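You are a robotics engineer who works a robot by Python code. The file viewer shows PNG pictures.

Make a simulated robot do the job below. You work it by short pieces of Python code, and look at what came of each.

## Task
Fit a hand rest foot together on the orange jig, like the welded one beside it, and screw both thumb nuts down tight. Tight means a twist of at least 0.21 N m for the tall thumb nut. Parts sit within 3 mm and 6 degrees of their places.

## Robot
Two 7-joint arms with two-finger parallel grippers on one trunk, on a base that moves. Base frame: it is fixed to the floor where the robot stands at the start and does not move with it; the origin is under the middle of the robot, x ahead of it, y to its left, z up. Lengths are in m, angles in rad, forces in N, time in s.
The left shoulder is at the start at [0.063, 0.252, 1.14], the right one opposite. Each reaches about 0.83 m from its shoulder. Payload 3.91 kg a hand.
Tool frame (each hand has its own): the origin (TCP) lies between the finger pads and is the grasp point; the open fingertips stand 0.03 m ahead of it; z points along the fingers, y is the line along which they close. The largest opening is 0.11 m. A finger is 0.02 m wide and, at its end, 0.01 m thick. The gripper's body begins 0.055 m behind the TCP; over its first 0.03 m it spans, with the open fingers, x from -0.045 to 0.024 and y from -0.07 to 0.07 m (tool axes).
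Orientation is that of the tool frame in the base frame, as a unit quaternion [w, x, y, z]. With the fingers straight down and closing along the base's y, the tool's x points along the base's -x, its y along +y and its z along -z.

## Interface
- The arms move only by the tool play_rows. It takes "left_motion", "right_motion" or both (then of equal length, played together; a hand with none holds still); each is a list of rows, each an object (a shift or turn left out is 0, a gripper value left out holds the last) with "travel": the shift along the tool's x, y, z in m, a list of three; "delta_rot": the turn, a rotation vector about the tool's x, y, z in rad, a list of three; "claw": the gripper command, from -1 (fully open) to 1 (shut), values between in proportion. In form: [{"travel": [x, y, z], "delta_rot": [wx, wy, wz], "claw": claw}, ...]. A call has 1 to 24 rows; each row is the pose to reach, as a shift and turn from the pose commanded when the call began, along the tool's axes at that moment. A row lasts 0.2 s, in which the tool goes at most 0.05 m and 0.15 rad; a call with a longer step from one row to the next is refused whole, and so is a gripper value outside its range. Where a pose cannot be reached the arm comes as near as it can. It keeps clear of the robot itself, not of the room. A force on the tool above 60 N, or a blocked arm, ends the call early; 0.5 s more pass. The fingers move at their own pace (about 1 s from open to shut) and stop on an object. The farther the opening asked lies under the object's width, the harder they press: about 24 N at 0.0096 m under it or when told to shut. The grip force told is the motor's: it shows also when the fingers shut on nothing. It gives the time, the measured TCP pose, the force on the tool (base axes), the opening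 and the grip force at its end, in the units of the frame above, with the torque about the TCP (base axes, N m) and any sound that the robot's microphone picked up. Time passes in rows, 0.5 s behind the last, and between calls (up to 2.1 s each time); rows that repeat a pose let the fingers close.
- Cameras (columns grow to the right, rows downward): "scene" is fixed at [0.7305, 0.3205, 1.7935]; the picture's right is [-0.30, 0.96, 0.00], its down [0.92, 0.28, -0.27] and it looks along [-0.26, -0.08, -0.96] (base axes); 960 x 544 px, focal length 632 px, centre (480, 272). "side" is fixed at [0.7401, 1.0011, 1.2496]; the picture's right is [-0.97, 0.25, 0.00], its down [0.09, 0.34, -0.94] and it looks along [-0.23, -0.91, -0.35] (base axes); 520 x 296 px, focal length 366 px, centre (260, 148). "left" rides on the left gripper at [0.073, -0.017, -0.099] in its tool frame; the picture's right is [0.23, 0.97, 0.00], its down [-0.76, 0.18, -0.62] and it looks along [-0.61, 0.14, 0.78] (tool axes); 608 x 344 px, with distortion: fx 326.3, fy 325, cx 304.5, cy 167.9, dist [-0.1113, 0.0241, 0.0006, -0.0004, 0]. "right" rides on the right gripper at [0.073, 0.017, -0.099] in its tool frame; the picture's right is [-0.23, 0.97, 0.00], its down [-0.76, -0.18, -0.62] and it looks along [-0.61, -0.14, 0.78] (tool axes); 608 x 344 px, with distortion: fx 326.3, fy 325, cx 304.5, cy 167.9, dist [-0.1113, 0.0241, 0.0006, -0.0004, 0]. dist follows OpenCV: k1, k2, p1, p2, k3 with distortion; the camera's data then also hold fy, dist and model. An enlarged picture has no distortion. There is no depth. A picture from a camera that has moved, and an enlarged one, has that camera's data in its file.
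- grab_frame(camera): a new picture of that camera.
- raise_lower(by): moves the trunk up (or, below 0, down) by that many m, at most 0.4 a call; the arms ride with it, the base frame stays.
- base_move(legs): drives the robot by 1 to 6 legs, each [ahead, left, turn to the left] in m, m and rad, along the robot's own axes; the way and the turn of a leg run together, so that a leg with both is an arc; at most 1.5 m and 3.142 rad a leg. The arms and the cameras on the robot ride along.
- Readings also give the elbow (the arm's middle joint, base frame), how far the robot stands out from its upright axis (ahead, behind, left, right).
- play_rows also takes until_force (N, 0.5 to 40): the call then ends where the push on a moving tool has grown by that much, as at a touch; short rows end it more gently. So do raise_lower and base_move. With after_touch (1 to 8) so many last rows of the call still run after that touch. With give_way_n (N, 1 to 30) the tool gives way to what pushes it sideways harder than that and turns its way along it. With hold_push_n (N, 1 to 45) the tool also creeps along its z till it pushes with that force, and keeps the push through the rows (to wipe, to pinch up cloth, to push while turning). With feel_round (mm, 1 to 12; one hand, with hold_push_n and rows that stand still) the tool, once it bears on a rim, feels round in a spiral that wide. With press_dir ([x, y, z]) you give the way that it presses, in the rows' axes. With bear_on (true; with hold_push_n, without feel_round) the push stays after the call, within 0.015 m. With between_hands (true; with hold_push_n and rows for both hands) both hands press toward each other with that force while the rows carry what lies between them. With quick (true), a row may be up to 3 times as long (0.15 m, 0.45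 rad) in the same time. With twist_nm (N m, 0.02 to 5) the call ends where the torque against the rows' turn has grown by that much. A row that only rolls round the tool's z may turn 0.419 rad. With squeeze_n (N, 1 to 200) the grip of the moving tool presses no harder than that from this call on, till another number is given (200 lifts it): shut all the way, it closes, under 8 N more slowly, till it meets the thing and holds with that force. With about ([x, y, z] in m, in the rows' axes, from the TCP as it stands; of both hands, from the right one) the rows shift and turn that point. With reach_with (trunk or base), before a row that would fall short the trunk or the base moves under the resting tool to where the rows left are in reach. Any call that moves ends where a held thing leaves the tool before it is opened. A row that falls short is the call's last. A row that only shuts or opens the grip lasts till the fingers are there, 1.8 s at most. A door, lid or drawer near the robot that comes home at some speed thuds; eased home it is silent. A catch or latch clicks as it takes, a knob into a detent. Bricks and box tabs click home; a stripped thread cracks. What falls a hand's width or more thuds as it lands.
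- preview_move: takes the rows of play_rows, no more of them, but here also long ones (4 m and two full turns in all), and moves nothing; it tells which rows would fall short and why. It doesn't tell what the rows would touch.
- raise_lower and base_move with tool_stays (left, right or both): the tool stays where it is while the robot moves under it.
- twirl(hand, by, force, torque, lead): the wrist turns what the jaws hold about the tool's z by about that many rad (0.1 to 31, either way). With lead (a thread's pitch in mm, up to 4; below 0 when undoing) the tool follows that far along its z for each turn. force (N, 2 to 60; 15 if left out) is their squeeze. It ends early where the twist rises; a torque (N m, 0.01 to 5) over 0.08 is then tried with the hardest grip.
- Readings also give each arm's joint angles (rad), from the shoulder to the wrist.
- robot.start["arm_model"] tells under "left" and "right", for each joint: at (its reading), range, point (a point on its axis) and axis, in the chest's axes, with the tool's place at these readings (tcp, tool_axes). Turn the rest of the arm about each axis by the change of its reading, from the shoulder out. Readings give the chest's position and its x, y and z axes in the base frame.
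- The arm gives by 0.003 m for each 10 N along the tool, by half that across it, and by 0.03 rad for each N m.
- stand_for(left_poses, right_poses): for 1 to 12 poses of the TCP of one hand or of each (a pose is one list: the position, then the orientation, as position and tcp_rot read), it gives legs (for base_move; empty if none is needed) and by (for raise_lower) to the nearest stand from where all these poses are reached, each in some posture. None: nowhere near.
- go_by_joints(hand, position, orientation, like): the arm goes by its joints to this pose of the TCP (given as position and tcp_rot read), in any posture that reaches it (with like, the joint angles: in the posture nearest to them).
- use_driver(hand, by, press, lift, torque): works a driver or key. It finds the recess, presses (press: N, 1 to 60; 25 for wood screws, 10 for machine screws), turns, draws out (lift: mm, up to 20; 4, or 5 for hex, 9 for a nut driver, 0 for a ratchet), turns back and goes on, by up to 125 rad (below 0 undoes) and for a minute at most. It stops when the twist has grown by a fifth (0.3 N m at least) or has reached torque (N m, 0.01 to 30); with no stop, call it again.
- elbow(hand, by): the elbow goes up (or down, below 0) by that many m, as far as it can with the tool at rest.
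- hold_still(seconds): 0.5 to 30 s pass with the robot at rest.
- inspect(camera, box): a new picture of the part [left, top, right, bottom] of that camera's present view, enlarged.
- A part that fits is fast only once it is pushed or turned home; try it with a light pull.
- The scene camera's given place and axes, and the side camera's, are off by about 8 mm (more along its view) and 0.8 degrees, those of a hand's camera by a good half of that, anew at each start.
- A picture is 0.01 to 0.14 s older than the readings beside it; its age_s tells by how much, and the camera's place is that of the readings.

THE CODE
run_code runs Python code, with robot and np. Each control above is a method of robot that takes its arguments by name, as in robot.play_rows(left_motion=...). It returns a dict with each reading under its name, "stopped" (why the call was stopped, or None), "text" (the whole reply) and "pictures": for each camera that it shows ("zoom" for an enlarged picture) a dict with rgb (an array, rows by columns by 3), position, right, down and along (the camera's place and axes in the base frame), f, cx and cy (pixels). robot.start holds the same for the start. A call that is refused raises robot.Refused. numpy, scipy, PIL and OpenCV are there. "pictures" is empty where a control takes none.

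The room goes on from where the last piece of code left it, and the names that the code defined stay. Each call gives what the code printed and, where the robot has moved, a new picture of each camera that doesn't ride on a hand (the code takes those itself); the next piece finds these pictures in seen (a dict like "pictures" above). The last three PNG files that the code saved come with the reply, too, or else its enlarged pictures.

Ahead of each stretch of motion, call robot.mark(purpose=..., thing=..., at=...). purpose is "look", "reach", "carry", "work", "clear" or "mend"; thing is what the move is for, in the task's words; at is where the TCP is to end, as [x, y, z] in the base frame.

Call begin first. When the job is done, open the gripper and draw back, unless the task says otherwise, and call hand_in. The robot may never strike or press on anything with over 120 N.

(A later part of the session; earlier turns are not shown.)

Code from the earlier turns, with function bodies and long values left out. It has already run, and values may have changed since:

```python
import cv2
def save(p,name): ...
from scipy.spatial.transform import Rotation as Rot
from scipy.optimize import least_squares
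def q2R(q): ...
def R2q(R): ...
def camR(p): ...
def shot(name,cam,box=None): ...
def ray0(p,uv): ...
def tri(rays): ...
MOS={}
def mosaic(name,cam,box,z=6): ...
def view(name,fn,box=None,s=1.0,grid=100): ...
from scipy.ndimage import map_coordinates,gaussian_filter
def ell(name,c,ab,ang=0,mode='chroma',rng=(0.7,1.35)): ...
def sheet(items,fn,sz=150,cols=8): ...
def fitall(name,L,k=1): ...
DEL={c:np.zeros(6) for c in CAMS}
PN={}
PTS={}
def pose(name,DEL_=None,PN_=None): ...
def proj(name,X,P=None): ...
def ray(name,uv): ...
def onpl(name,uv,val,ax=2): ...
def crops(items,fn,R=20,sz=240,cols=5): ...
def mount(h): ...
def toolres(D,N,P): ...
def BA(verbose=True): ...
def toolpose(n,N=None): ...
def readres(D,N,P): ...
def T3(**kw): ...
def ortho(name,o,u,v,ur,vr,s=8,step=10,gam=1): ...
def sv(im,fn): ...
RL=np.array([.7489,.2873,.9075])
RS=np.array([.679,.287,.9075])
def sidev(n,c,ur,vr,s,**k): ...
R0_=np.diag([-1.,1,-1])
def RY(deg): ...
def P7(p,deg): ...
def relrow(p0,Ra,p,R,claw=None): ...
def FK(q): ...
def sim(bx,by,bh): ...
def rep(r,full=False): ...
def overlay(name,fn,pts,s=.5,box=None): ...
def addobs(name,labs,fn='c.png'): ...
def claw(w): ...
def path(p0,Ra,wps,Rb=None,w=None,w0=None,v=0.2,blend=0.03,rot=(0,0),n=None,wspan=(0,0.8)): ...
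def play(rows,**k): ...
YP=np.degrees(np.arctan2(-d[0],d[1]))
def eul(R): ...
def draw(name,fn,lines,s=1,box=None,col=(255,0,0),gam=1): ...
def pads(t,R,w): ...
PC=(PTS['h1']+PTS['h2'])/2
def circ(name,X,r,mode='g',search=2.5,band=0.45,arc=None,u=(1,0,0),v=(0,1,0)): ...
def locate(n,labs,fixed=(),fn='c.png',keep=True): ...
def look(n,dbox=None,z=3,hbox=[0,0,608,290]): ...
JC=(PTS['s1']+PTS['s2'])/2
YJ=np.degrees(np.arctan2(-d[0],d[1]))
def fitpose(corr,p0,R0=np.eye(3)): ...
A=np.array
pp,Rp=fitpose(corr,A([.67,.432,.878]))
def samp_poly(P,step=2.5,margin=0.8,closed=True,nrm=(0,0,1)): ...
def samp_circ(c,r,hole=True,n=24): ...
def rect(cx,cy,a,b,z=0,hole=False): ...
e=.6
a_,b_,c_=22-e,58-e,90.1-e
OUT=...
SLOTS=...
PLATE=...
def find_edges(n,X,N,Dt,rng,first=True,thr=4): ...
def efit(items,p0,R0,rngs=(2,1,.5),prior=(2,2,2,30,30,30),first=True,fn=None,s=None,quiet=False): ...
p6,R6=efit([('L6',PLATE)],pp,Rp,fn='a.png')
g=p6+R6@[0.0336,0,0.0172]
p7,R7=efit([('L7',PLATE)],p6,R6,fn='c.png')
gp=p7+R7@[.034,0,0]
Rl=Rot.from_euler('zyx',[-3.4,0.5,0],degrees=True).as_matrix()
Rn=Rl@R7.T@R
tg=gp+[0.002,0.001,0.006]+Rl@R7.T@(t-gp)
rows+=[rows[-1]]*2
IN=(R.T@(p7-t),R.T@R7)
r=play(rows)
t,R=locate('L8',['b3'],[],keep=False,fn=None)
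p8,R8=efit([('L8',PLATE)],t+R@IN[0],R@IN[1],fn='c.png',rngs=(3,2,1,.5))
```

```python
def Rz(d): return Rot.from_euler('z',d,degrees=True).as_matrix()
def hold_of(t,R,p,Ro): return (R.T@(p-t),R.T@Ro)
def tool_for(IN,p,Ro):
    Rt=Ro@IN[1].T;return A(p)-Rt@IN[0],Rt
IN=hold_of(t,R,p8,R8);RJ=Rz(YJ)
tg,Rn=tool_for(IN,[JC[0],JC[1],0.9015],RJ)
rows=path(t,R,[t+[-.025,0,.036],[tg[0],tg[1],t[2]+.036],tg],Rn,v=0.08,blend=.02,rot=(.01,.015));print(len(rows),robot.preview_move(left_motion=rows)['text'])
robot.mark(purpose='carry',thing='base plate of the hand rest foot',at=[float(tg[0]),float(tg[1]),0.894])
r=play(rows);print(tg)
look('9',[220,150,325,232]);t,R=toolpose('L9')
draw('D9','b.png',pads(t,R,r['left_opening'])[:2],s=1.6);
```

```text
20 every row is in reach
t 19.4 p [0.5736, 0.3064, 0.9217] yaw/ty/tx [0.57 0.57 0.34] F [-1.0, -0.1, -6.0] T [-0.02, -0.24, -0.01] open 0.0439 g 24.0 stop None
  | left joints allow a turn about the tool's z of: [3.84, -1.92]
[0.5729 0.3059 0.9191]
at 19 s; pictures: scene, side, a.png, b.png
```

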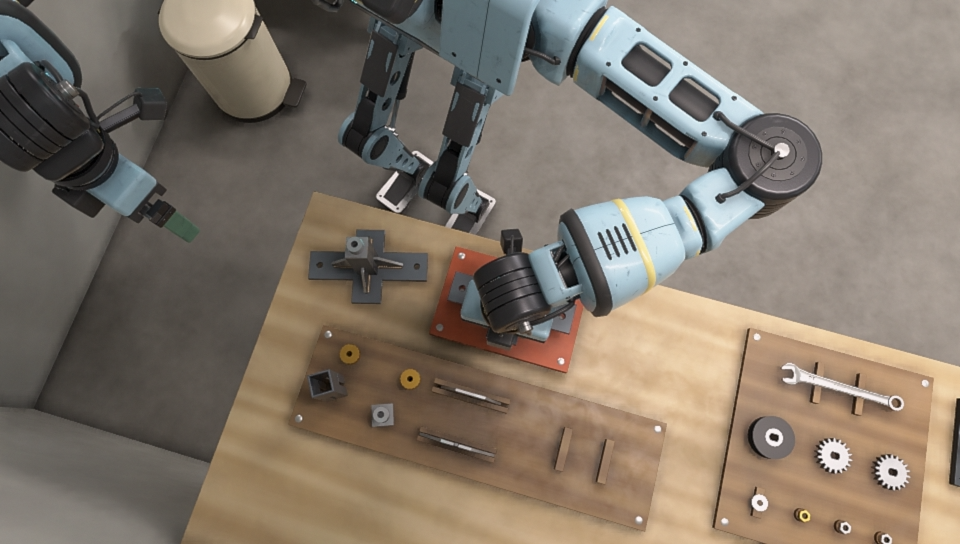

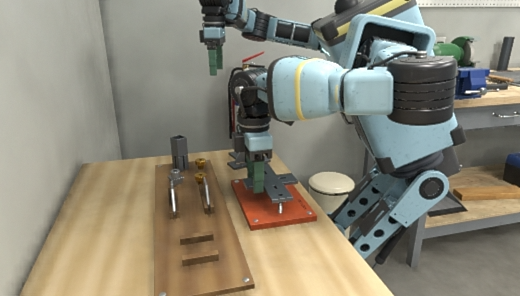

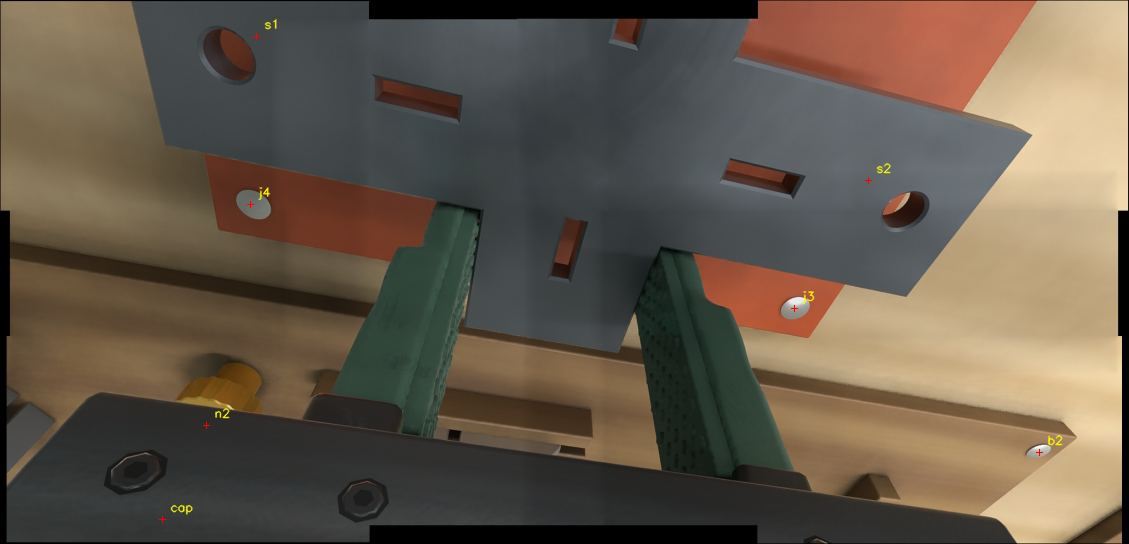

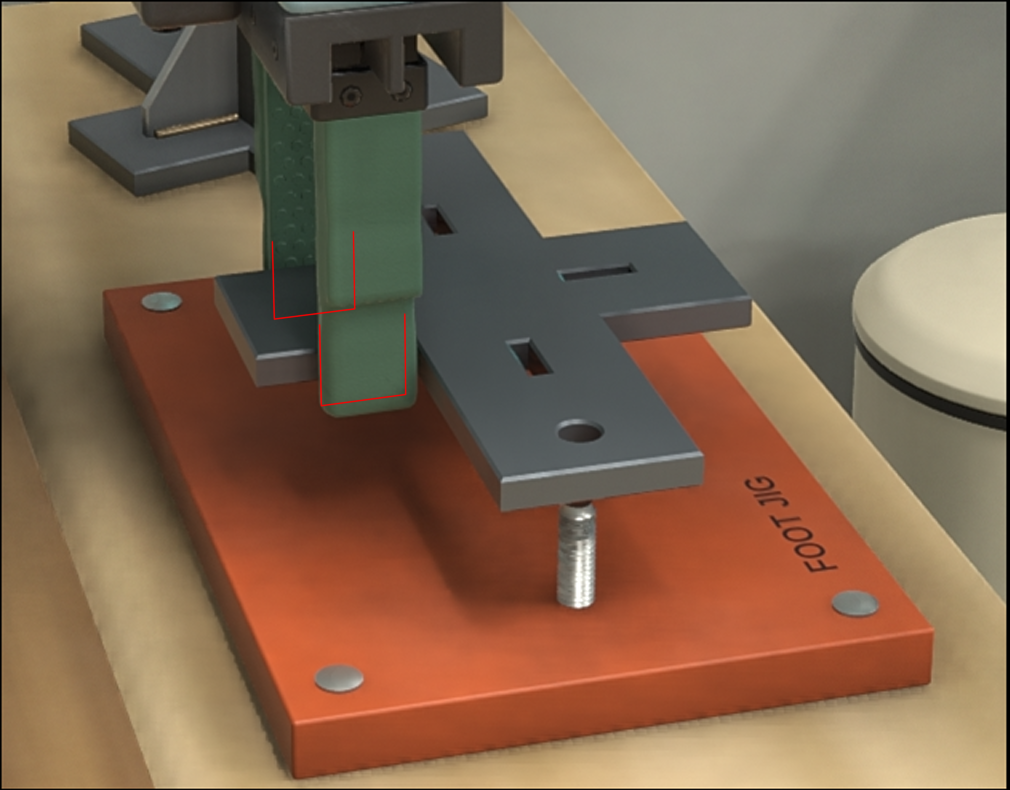

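```python
mosaic('S9','scene',[430,250,590,375])
t,R=locate('L9',['j3','j4','b2'],[],keep=True,fn=None)
p9,R9=efit([('L9',PLATE)],t+R@IN[0],R@IN[1]);print(R9.T@(t-p9)*1000,eul(R9.T@R))
p9,R9=efit([('L9',PLATE),('D9',PLATE),('S9',PLATE)],p9,R9,fn='c.png',rngs=(1,.5))
for s,l in((-1,'s1'),(1,'s2')): print(l,(p9+R9@[0,s*.0741,-.008]-PTS[l])*1000)
```

```text
loc [0.5729 0.3063 0.9212] [0.65 0.51 0.3 ] sd [0.11 0.09 0.1  0.54 1.4  0.35] res [-0.4  0.6 -0.  -0.3  0.2 -0.2]
efit [0.5387 0.3061 0.9038] [0.45 0.01 0.14] n 220 in 200 med 0.44 sd [0.01 0.02 0.02 0.46 0.77 0.24]
[34.2831 -0.0012 17.4244] [0.19 0.5  0.16]
efit [0.5386 0.3061 0.9038] [0.48 0.09 0.19] n 582 in 490 med 0.64 sd [0.01 0.01 0.02 0.29 0.63 0.16]
s1 [-0.1338  0.586   8.6887]
s2 [0.0312 0.4853 9.1794]
at 19 s; pictures: c.png
```

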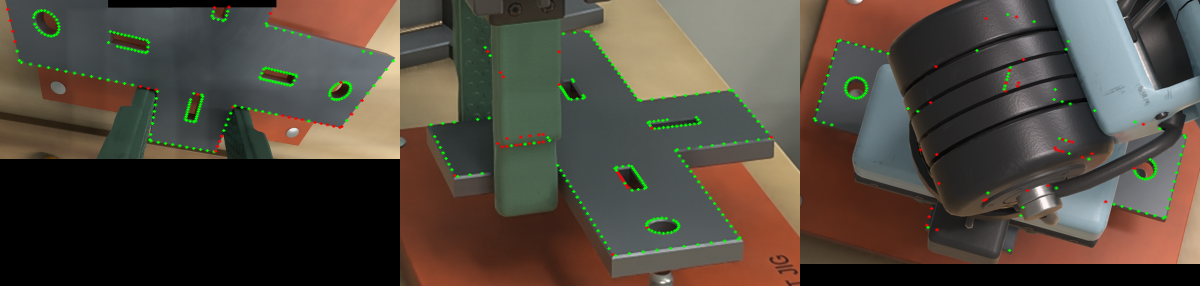

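```python
tg=t+[0,-.0005,-.0272]
r=play(path(t,R,[t+[0,-.0005,-.007],tg],v=0.024,blend=.003),until_force=4)
look('10',[220,150,325,232]);t,R=locate('L10',['j3','j4'],[],keep=False,fn=None)
p9,R9=efit([('L10',PLATE)],t+R@IN[0],R@IN[1]);print(R9.T@(t-p9)*1000,eul(R9.T@R))
for s,l in((-1,'s1'),(1,'s2')): print(l,(p9+R9@[0,s*.0741,-.008]-PTS[l])*1000)
view('D10','b.png',s=1.4);
```

```text
t 21.7 p [0.5737, 0.3048, 0.8943] yaw/ty/tx [0.57 0.57 0.34] F [-0.4, 0.0, -6.1] T [-0.01, -0.24, -0.01] open 0.0439 g 24.0 stop None
  | left joints allow a turn about the tool's z of: [3.84, -2.094]
loc [0.5731 0.3055 0.8934] [0.58 0.49 0.3 ] sd [0.08 0.14 0.08 1.21 1.5  0.98] res [-0.1 -0.2  0.  -0. ]
efit [0.5388 0.3053 0.8759] [0.41 0.11 0.11] n 217 in 187 med 0.43 sd [0.01 0.02 0.04 0.53 0.86 0.26]
[34.2617 -0.0293 17.4884] [0.17 0.38 0.2 ]
s1 [ -0.0329  -0.2186 -19.1085]
s2 [  0.3177  -0.3174 -18.8247]
at 22 s; pictures: scene, side, a.png, b.png
```

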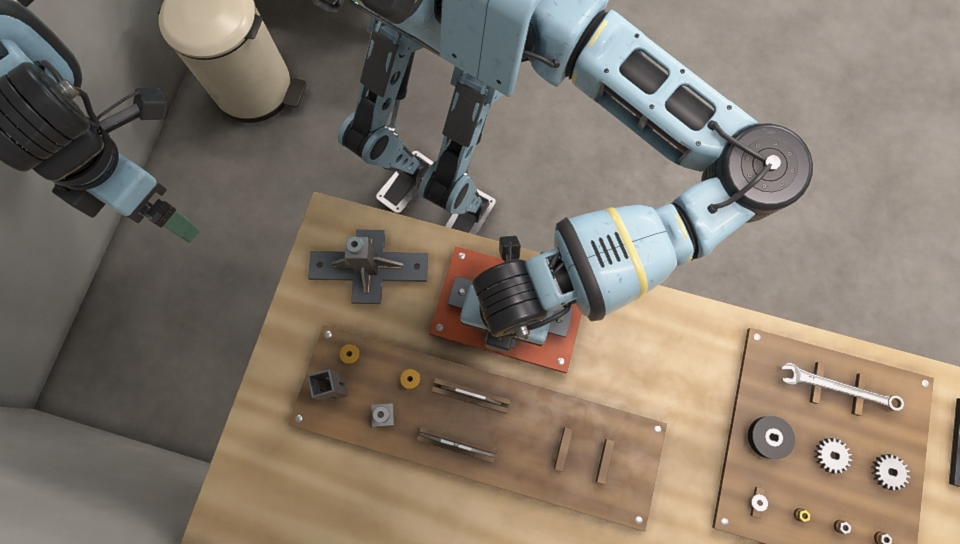

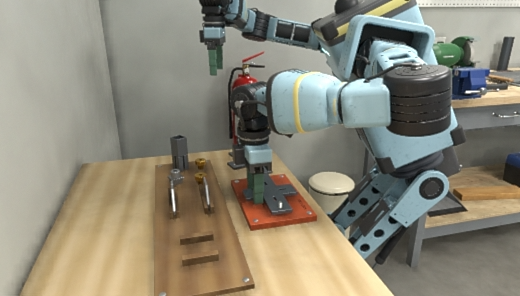

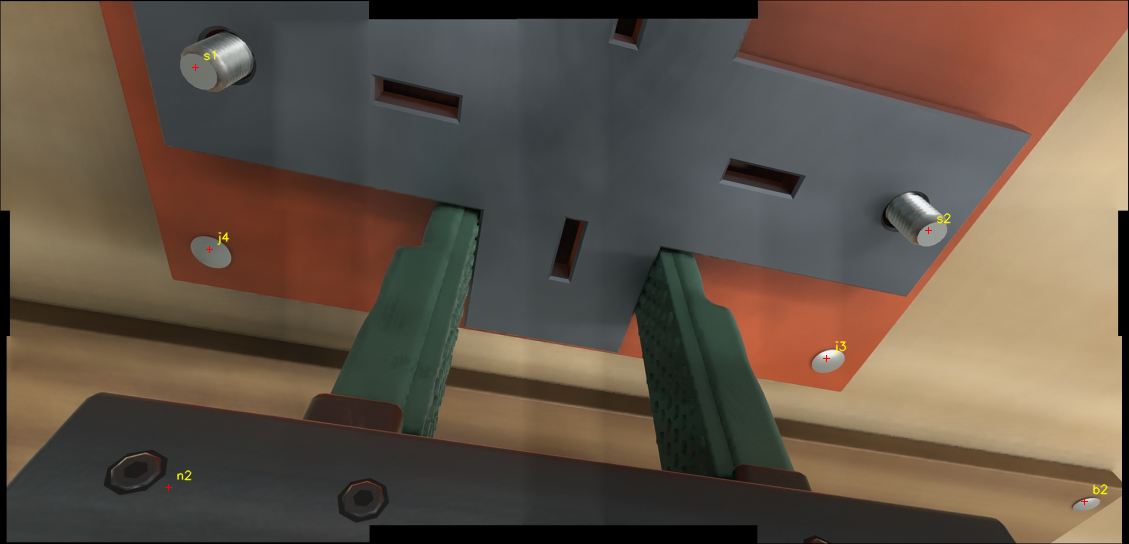

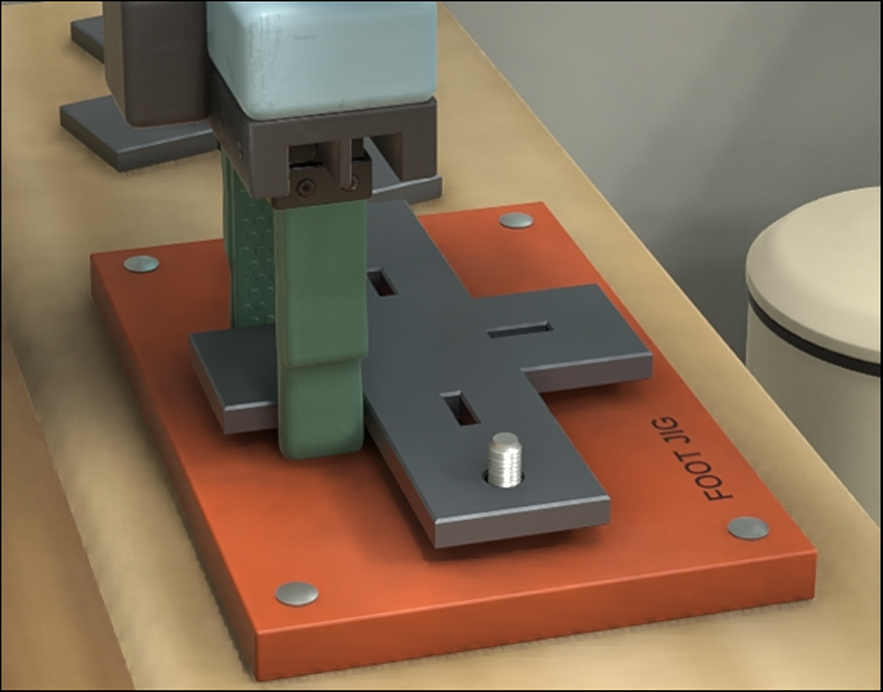

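```python
def face(P,step=2,margin=.5):
    P=A(P,float);n=np.cross(P[1]-P[0],P[2]-P[1]);return samp_poly(P,step,margin,True,n/np.linalg.norm(n))
def ribmodel(Lh,notch):
    h=1.62;o=[]
    segs=[((-Lh,-32),(-21.1,0)),((21.1,0),(Lh,-32))]+([((-21.1,0),(-3.6,0)),((3.6,0),(21.1,0))] if notch else [((-21.1,0),(21.1,0))])
    for (a,za),(b,zb) in segs: o+=face([(a,-h,za),(b,-h,zb),(b,h,zb),(a,h,za)],1.2)
    return A(o)
def ribside(Lh,s):
    P=[(Lh-.4,-32.2),(21-.17,-.4),(-21+.17,-.4),(-Lh+.4,-32.2)]
    P=[(x,2*s,z) for x,z in (P if s<0 else P[::-1])]
    return A(samp_poly(P,1.5,.5,False,(0,s,0)))
LONG,SHORT=ribmodel(54,True),ribmodel(44,False)
# rib frame: x along the rib (base +y in the rack), y across (base -x), z up
pl,Rl=efit([('S0',LONG),('L1',LONG),('L0',ribside(54,1)),('L6',ribside(54,1))],RL,Rz(90.55),fn='c.png',rngs=(1.2,.8,.5))
ps,Rs=efit([('S0',SHORT),('L1',SHORT),('R0',ribside(44,1))],RS,Rz(90.55),rngs=(1.2,.8,.5))
robot.mark(purpose='clear',thing='base plate of the hand rest foot',at=[float(t[0]),float(t[1]),float(t[2])])
r=play([{'claw':claw(.054)}])
pre=A([pl[0],pl[1],0.945])
rows=path(t,R,[[t[0],t[1],.965],[pl[0],pl[1],.965],pre],RY(-90+.55),w=0.022,w0=.054,wspan=(.15,.7),v=.15,blend=.025,rot=(.03,.01));print(len(rows),robot.preview_move(left_motion=rows)['text'])
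robot.mark(purpose='reach',thing='long rib',at=[float(pl[0]),float(pl[1]),0.912])
r=play(rows);print(pre)
look('11',[140,105,325,232]);mosaic('S11','scene',[430,250,590,375]);view('D11','b.png');
```

```text
efit [0.7494 0.2876 0.9076] [90.62  1.3   0.1 ] n 450 in 348 med 0.72 sd [0.02 0.03 0.04 0.96 1.21 0.66]
efit [0.6792 0.2869 0.9076] [90.5   0.59 -0.13] n 409 in 353 med 0.63 sd [0.01 0.03 0.03 1.04 1.17 0.58]
t 22.3 p [0.574, 0.3056, 0.896] yaw/ty/tx [0.57 0.46 0.23] F [-1.0, 0.1, 0.2] T [-0.02, -0.01, 0.0] open 0.054 g 0.0 stop None
  | left joints allow a turn about the tool's z of: [3.84, -2.094]
19 every row is in reach
t 26.5 p [0.7492, 0.2876, 0.9449] yaw/ty/tx [-89.35  -0.08   0.08] F [0.0, 0.2, -0.3] T [0.01, 0.02, 0.01] open 0.023 g 0.1 stop None
  | left joints allow a turn about the tool's z of: [2.094, -4.014]
[0.7494 0.2876 0.945 ]
at 27 s; pictures: scene, side, c.png, a.png, b.png
```

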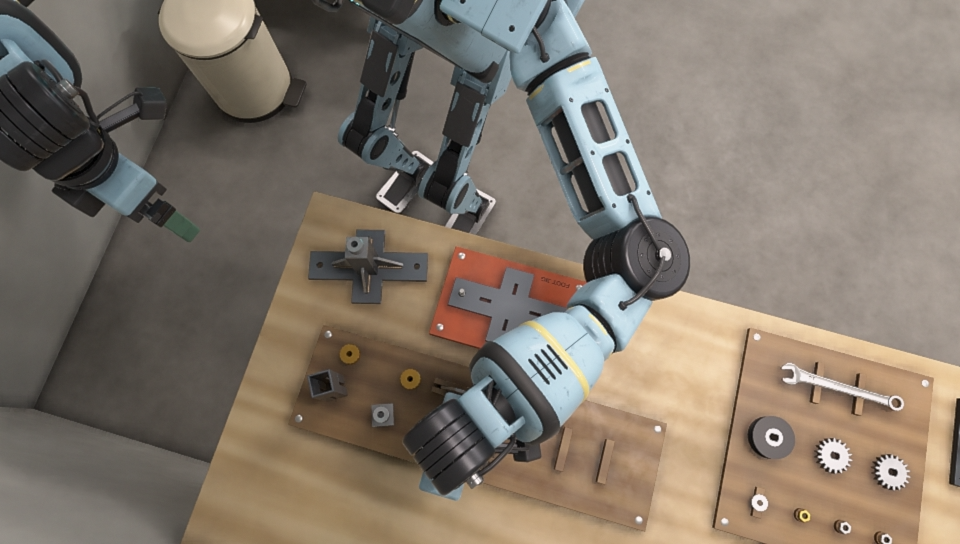

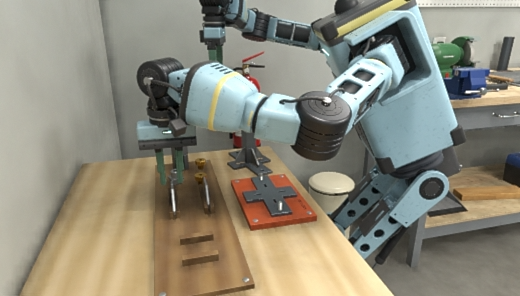

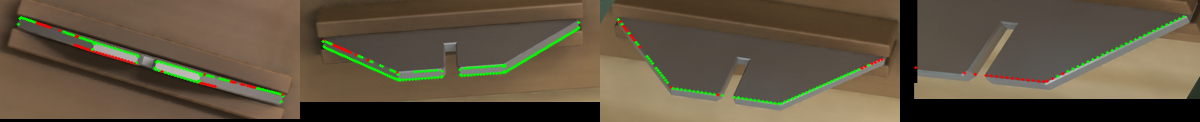

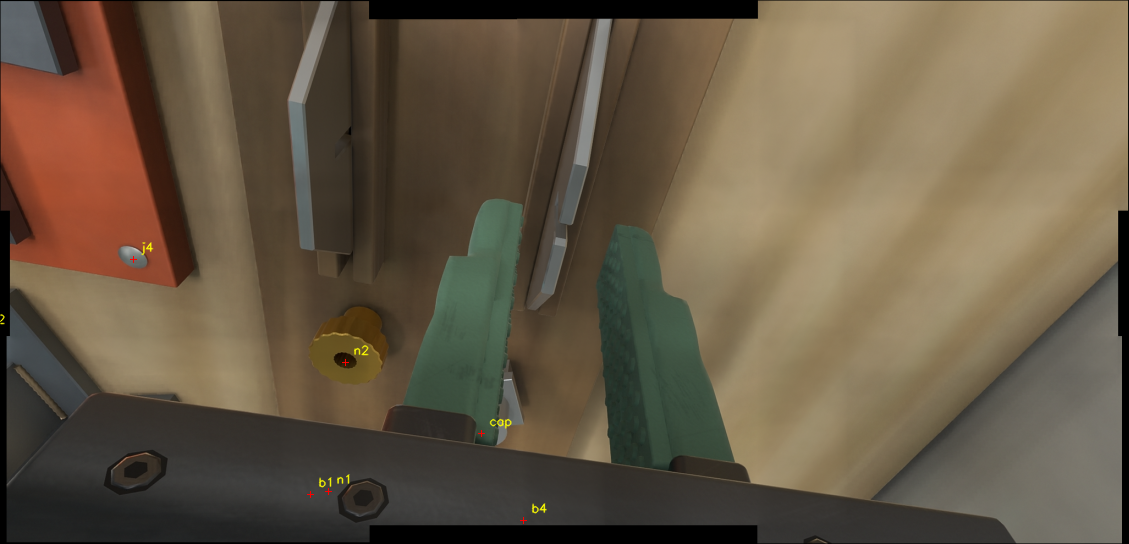

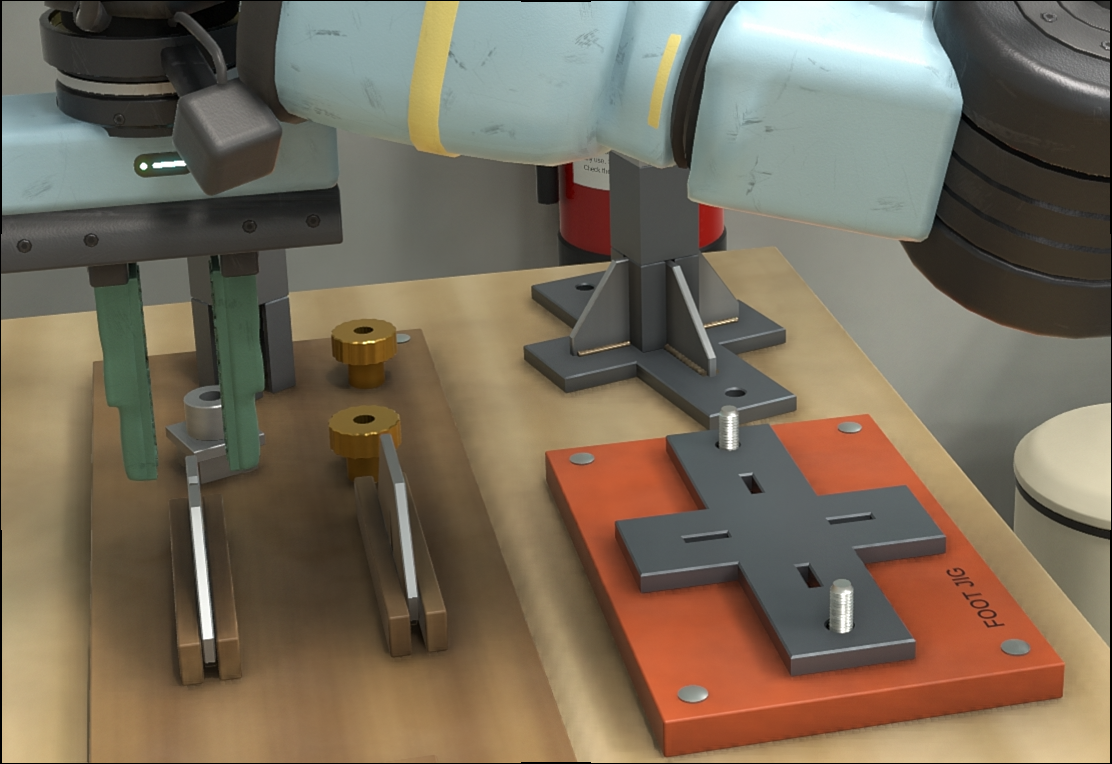

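```python
print(r['left_elbow'],r['left_joint angles'])
t,R=locate('L11',['j4','n2'],['D11'],keep=True,fn='b.png')
BA(False);print(DEL['left']*1000,PTS['T'],PTS['Q1'],sum(PTS['j'+k] for k in'1234')/4,JC)
t,R=toolpose('L11');print(t,eul(R))
PP,RP=efit([('S11',PLATE),('D11',PLATE)],[JC[0],JC[1],.8713],RJ,fn='c.png')
pl,Rl=efit([('S0',LONG),('L1',LONG),('L11',LONG),('D11',LONG),('L0',ribside(54,1))],pl,Rl,fn='a.png',rngs=(.8,.5))
```

```text
[0.4871, 0.4375, 1.0605] [1.506, 1.04, -0.805, 1.492, 1.278, -1.836, -0.949]
loc [0.7488 0.2883 0.9448] [-89.35  -0.13  -0.  ] sd [0.07 0.29 0.16 1.28 0.73 0.9 ] res [-0.2 -0.3  0.2  0.9 -0.1 -0.1 -0.1 -0.4 -0.1 -0.2  0.  -0.6]
rms 0.2063451028894247 []
[ 0.7996 -3.7851  2.6518 -2.3544 -1.6279  2.2858] [0.0097 0.0009 0.0299] [ 0.0233  0.0252 -0.0644] [0.5388 0.3057 0.8636] [0.5387 0.3056 0.8869]
[0.7488 0.2883 0.9449] [-89.34  -0.15   0.11]
efit [0.5394 0.3056 0.871 ] [0.47 0.01 0.03] n 501 in 467 med 0.37 sd [0.02 0.01 0.02 0.48 0.71 0.3 ]
efit [0.7495 0.2876 0.9077] [90.38  1.02 -0.24] n 775 in 576 med 0.84 sd [0.01 0.03 0.03 0.93 0.89 0.4 ]
at 27 s; pictures: b.png, c.png, a.png
```

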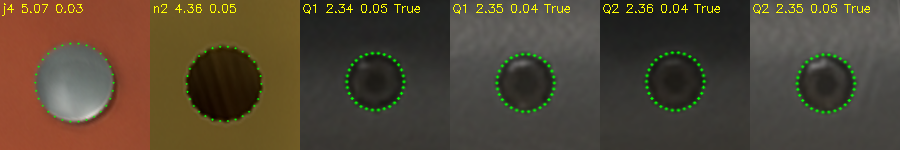

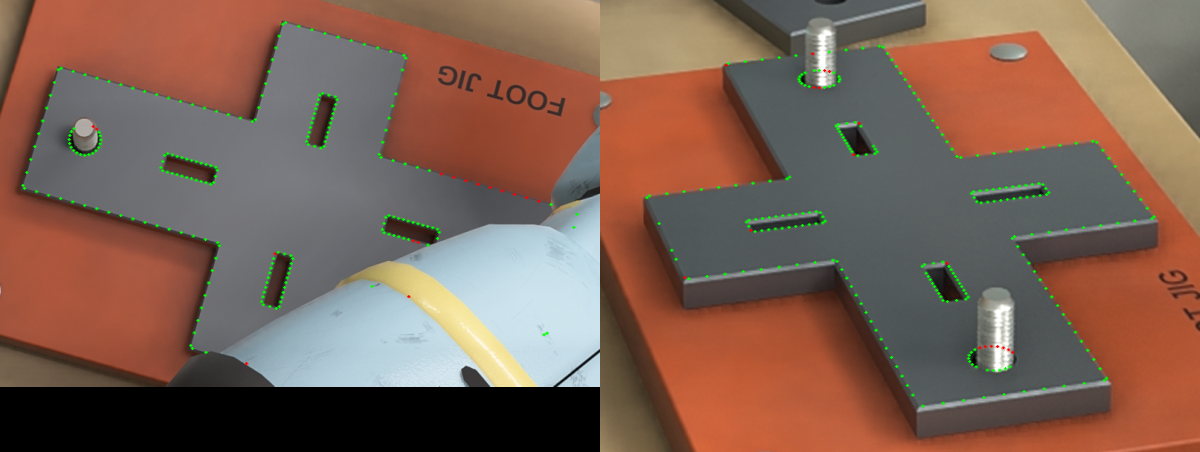

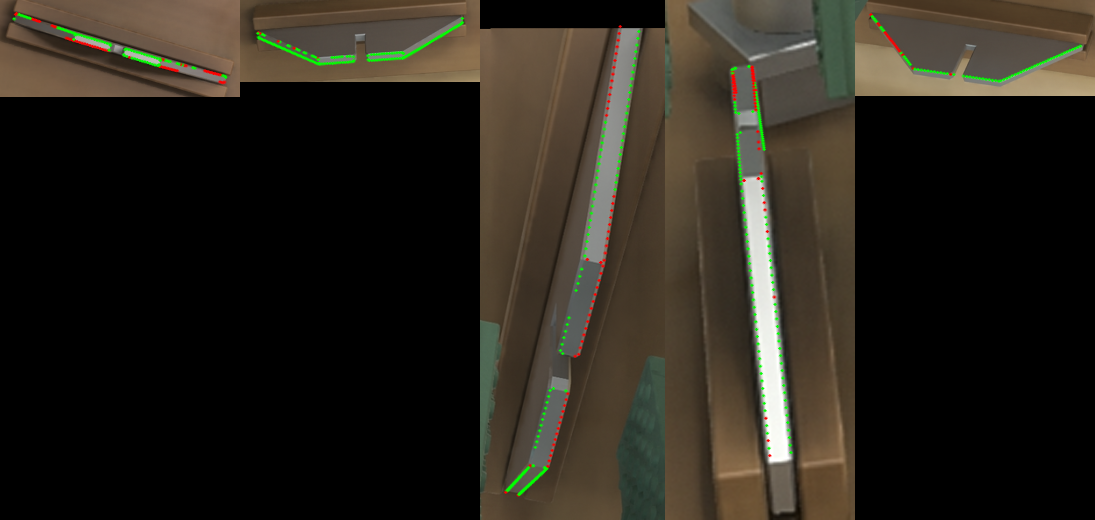

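```python
def ribmodel(Lh,notch):
    h=1.42;o=[]
    segs=[((-Lh,-32),(-21,0)),((21,0),(Lh,-32))]+([((-21,0),(-3.6,0)),((3.6,0),(21,0))] if notch else [((-21,0),(21,0))])
    for (a,za),(b,zb) in segs: o+=face([(a,-h,za),(b,-h,zb),(b,h,zb),(a,h,za)],1.2,.4)
    return A(o)
def ribside(Lh,s):
    P=[(Lh-.6,-32.25),(21-.25,-.6),(-21+.25,-.6),(-Lh+.6,-32.25)]
    P=[(x,2*s,z) for x,z in (P if s<0 else P[::-1])]
    return A(samp_poly(P,1.5,.5,False,(0,s,0)))
LONG,SHORT=ribmodel(54,True),ribmodel(44,False)
pl,Rl=efit([('S0',LONG),('L1',LONG),('L11',LONG),('D11',LONG),('L0',ribside(54,1))],pl,Rl,rngs=(.8,.5))
tg=A([pl[0]-.0003,pl[1],.912])
rows=path(t,R,[tg],RY(-90+.5),w=.014,v=.05);rows.append(dict(rows[-1],claw=1))
r=play(rows)
look('12',[130,115,230,225]);t,R=locate('L12',['j4'],['D12'],keep=True,fn=None)
pl2,Rl2=efit([('L12',LONG[np.abs(LONG[:,0])>14]),('D12',LONG[LONG[:,0]>14])],pl,Rl,rngs=(1,.8,.5),fn='c.png')
print(R.T@(pl2-t)*1000,Rot.from_matrix(R.T@Rl2@np.diag([1,-1,-1])).as_rotvec(degrees=True))
view('D12','b.png',s=1.3);
```

```text
efit [0.7492 0.2876 0.9081] [90.27  0.67 -0.37] n 698 in 505 med 1.16 sd [0.02 0.03 0.03 0.8  0.97 0.41]
t 28.3 p [0.7493, 0.2864, 0.9126] yaw/ty/tx [-89.51  -0.    -0.16] F [2.9, 1.9, 0.1] T [0.02, -0.09, -0.01] open 0.0038 g 24.2 stop None
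  | left joints allow a turn about the tool's z of: [1.92, -4.014]
loc [0.7487 0.287  0.9127] [-89.57  -0.    -0.09] sd [0.09 0.33 0.18 1.23 0.83 1.23] res [ 0.  -0.1  0.1  0.3  0.  -0.   0.1  0.4 -0.2 -0.2]
efit [0.7483 0.2889 0.9106] [90.72 -0.3  -0.46] n 171 in 136 med 0.67 sd [ 0.1   0.18  0.56 12.89  3.45  3.39]
[ 1.8506 -0.4147  2.1145] [-0.2975 -0.3678 -0.2892]
at 28 s; pictures: scene, side, a.png, c.png, b.png
```

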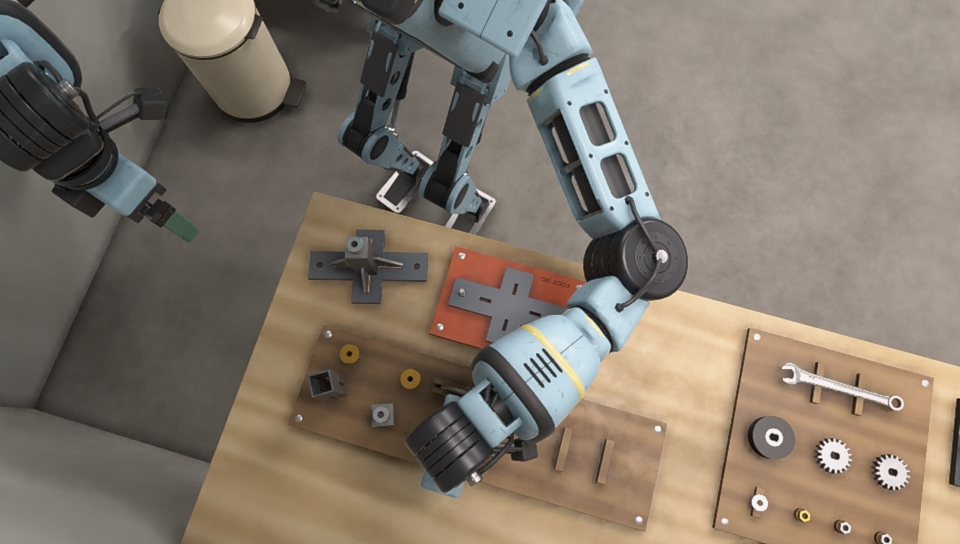

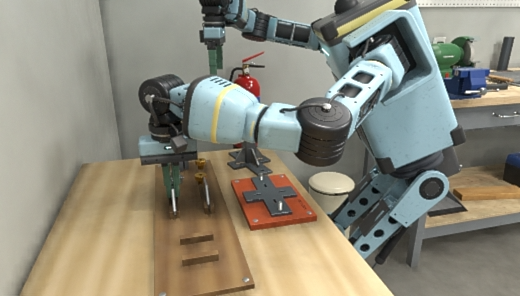

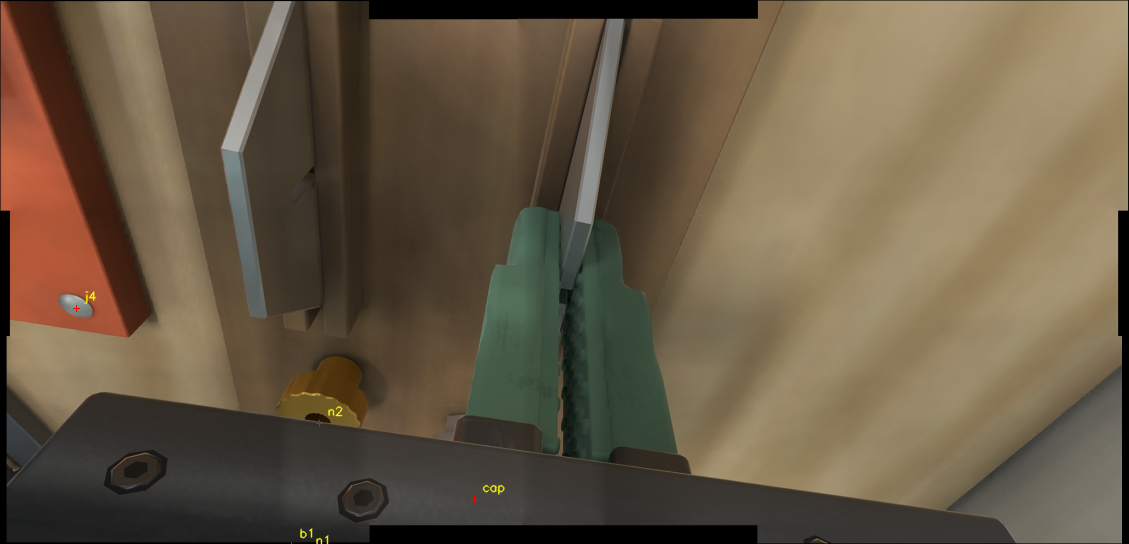

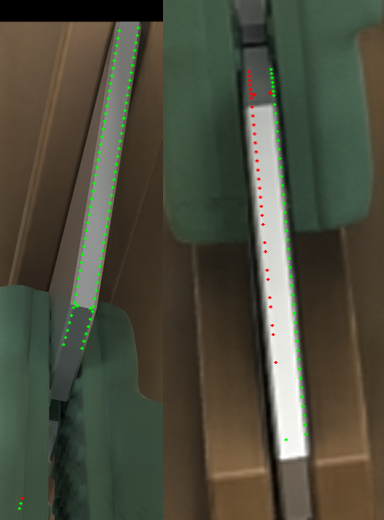

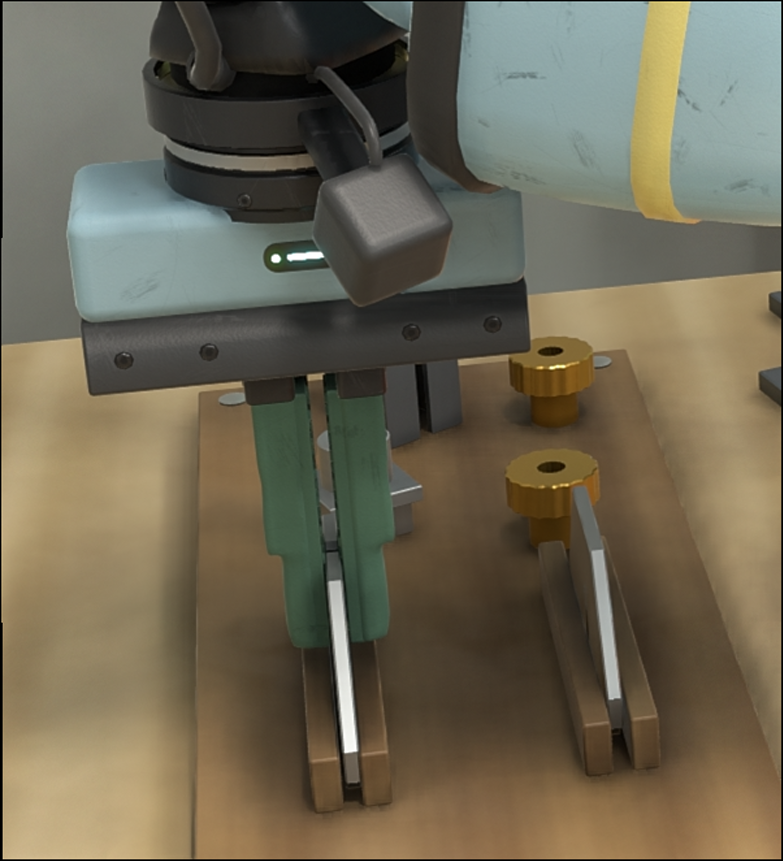

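```python
def ribmodel(Lh,notch,h=1.7):
    o=[];segs=[((-Lh,-32),(-21,0)),((21,0),(Lh,-32))]+([((-21,0),(-3.6,0)),((3.6,0),(21,0))] if notch else [((-21,0),(21,0))])
    for (a,za),(b,zb) in segs: o+=face([(a,-h,za),(b,-h,zb),(b,h,zb),(a,h,za)],1.2,.4)
    return A(o)
LONG,SHORT=ribmodel(54,True),ribmodel(44,False)
print('knee',T3(L12=A((583.5,222))/.55,D12=A((335,581))/1.3))
pl,Rl=efit([('S0',LONG),('L1',LONG),('L11',LONG[LONG[:,0]>-21.5]),('D11',LONG[LONG[:,0]>-21.5])],[.7494,.2876,.9076],Rz(90.55),rngs=(.8,.5))
def ribviews(names,p,Ro,fn,Lh=54,s=1):
    T=[];d=A([s*(Lh-21),0,-32.]);L=np.linalg.norm(d);d/=L
    for n in names:
        T.append(np.hstack([ortho(n,p,s*Ro[:,0],Ro[:,1],(-6,21),(-5,5),14,step=2),ortho(n,p+Ro@[s*.021,0,0],Ro@d,Ro[:,1],(0,52),(-5,5),14,step=2)]))
    sv(np.vstack(T),fn);print('slope',L)
Rh=R@np.diag([1,-1,-1]);ph=t+R@[(R.T@(pl-t))[0],0,(R.T@(pl-t))[2]];print(R.T@(pl-t)*1000)
ribviews(['S0','L11','D11'],pl,Rl,'a.png');ribviews(['L12','D12'],ph,Rh,'b.png')
```

```text
knee (array([0.7483, 0.3088, 0.9081]), array([0.04, 0.04]))
efit [0.7496 0.2875 0.9074] [90.68  0.79  0.18] n 650 in 457 med 1.12 sd [0.02 0.04 0.05 1.39 1.23 0.57]
[0.4831 0.8653 5.2619]
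slope 45.967379738244816
slope 45.967379738244816
at 28 s; pictures: a.png, b.png
```

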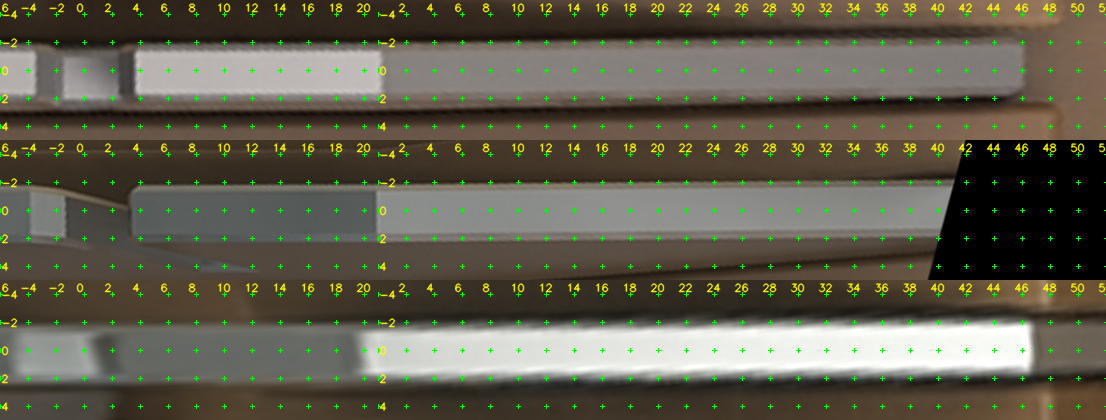

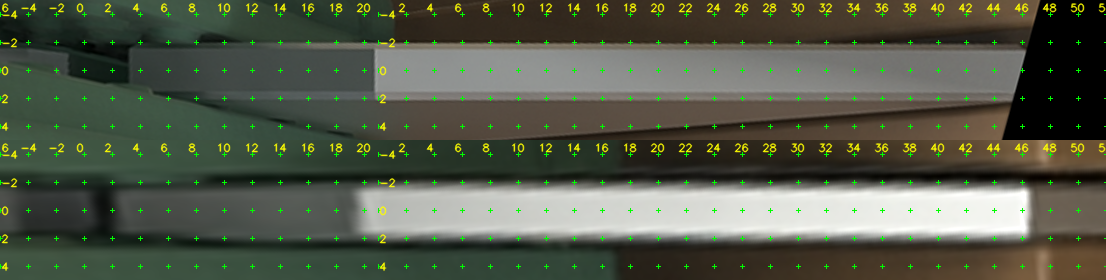

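```python
LONG,SHORT=ribmodel(54,True,1.55),ribmodel(44,False,1.55)
IN=(A([.0006,0,.0047]),np.diag([1.,-1,-1]));YPP=0.47
tg,Rn=tool_for(IN,[PP[0],PP[1],0.9255],Rz(90+YPP))
rows=path(t,R,[t+[0,0,.068],[tg[0],tg[1],t[2]+.068],tg],Rn,v=0.12,blend=.022,rot=(.03,.03));print(len(rows),robot.preview_move(left_motion=rows)['text'])
robot.mark(purpose='carry',thing='long rib',at=[float(tg[0]),float(tg[1]),0.9177])
r=play(rows);print(tg,r['left_elbow'])
look('13',[220,110,325,232]);view('D13','b.png',s=1.4);
```

```text
19 every row is in reach
t 32.4 p [0.5414, 0.3047, 0.9315] yaw/ty/tx [-89.51   0.24  -0.08] F [-0.2, 0.2, -1.6] T [-0.01, -0.01, 0.0] open 0.0038 g 24.3 stop None
  | left joints allow a turn about the tool's z of: [2.269, -3.491]
[0.5394 0.305  0.9302] [0.3451, 0.5401, 1.1606]
at 32 s; pictures: scene, side, a.png, b.png
```

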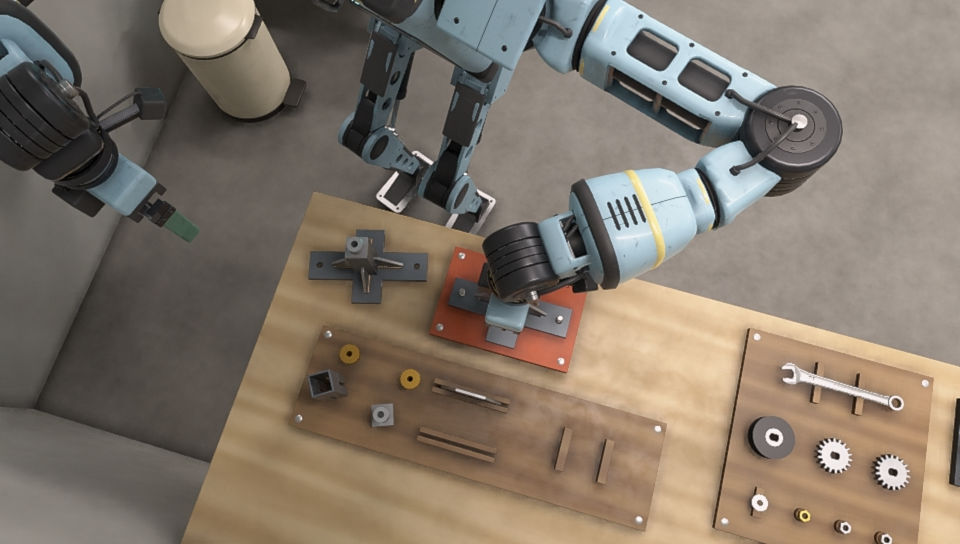

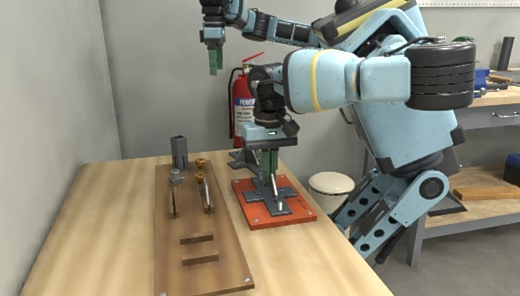

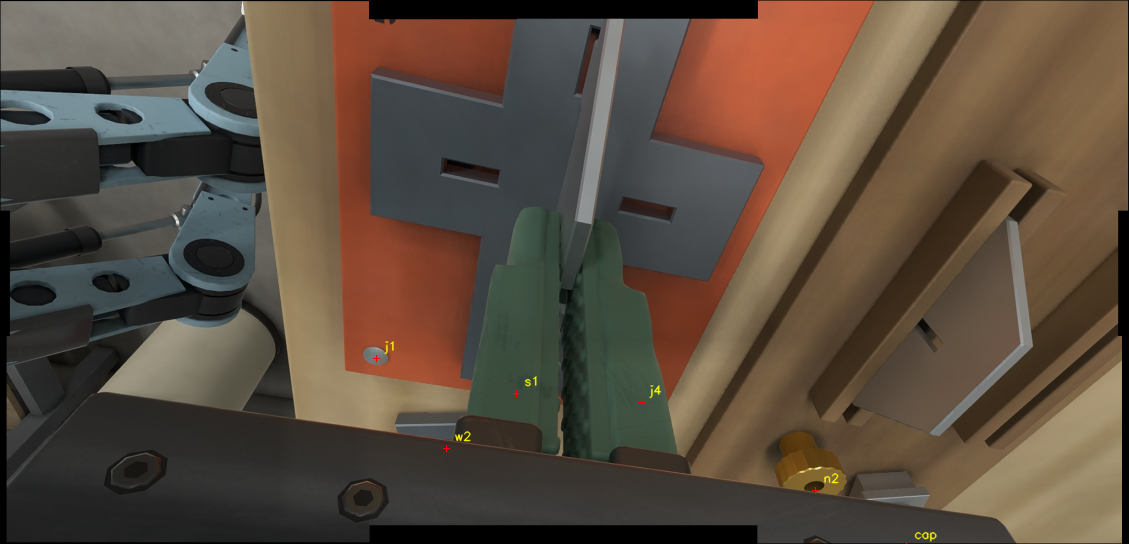

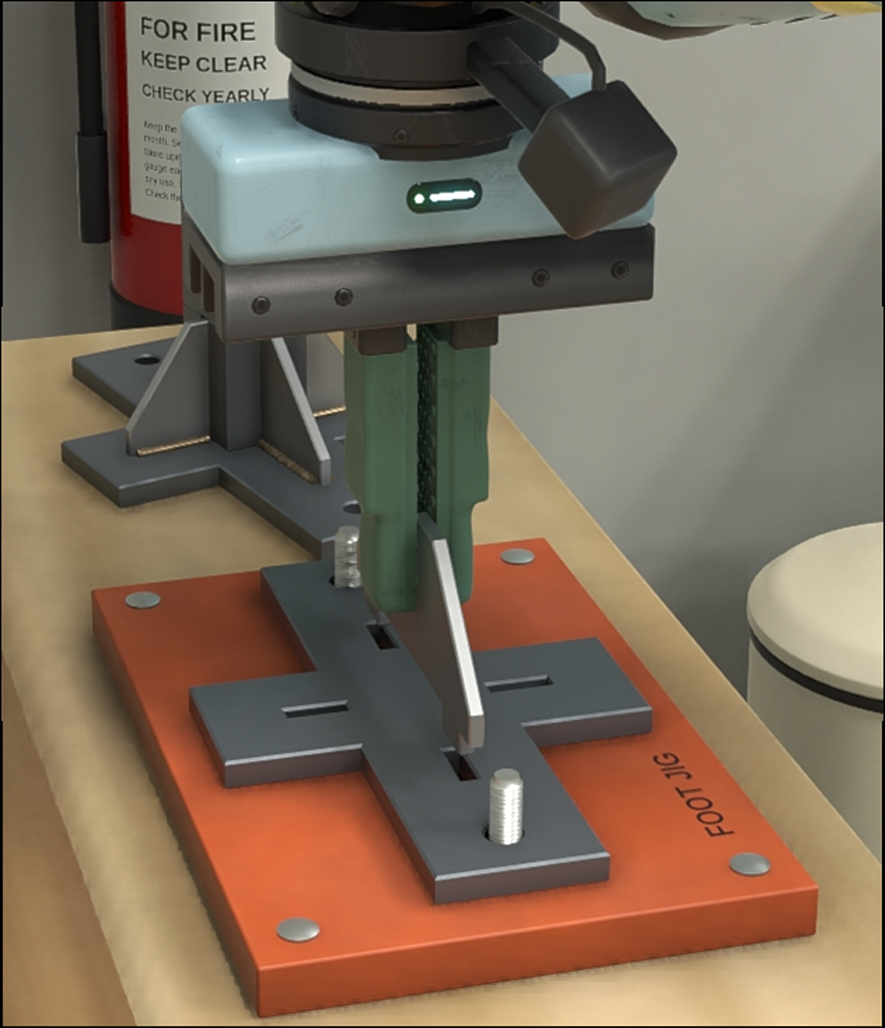

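```python
RP=Rz(YPP)
def by_object(n,M,p,Ro,fn=None,rngs=(2,1,.5)):
    """correct the hand picture's pose so that a known object fits"""
    p2,R2=efit([(n,M)],p,Ro,fn=fn,rngs=rngs);t,R=toolpose(n);Q=Ro@R2.T;t2=p+Q@(t-p2);k=PN.get(n,np.zeros(6))
    PN[n]=np.r_[k[:3]+t2-t,Rot.from_matrix(Q@Rot.from_rotvec(k[3:]).as_matrix()).as_rotvec()]
    t,R=toolpose(n);print('by object',t,eul(R));return t,R
t,R=locate('L13',['j1'],['D13'],keep=True,fn=None)
t,R=by_object('L13',PLATE,PP,RP)
ph,Rh=t+R@IN[0],R@IN[1]
for s in(-1,1): print('tab',s,RP.T@(ph+Rh@[s*.038,0,-.049]-PP)*1000)
mosaic('S13','scene',[430,265,590,355])
ribviews(['L13','D13','S13'],ph,Rh,'a.png');ribviews(['S13'],ph,Rh,'c.png',s=-1)
def riboutline(p,Ro,Lh,tb):
    P=[(-21,0),(21,0),(Lh,-32),(Lh,-42),(tb+8,-42),(tb+8,-49),(tb-8,-49),(tb-8,-42),(-tb+8,-42),(-tb+8,-49),(-tb-8,-49),(-tb-8,-42),(-Lh,-42),(-Lh,-32),(-21,0)]
    return [p+A([(x,y,z) for x,z in P])@Ro.T/1000 for y in(-2,2)]
bx=[240,350,390,580];sv(np.hstack([view('D13',None,bx,3.5),draw('D13',None,riboutline(ph,Rh,54,38)[:1],3.5,bx)]),'b.png')
```

```text
loc [0.5404 0.3052 0.9309] [-89.55   0.31  -0.13] sd [0.13 0.38 0.22 1.12 1.03 1.1 ] res [ 0.1 -0.  -0.1  0.  -0.1  0.3  0.2 -0.1 -0.2  0.2]
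efit [0.5392 0.3063 0.8717] [0.25 0.53 0.35] n 164 in 133 med 0.74 sd [0.02 0.05 0.1  1.57 1.29 0.46]
by object [0.54   0.3049 0.9303] [-89.33  -0.23  -0.48]
tab -1 [  0.9481 -38.5746   5.8264]
tab 1 [ 0.6823 37.4222  5.1915]
slope 45.967379738244816
slope 45.967379738244816
at 32 s; pictures: a.png, c.png, b.png
```

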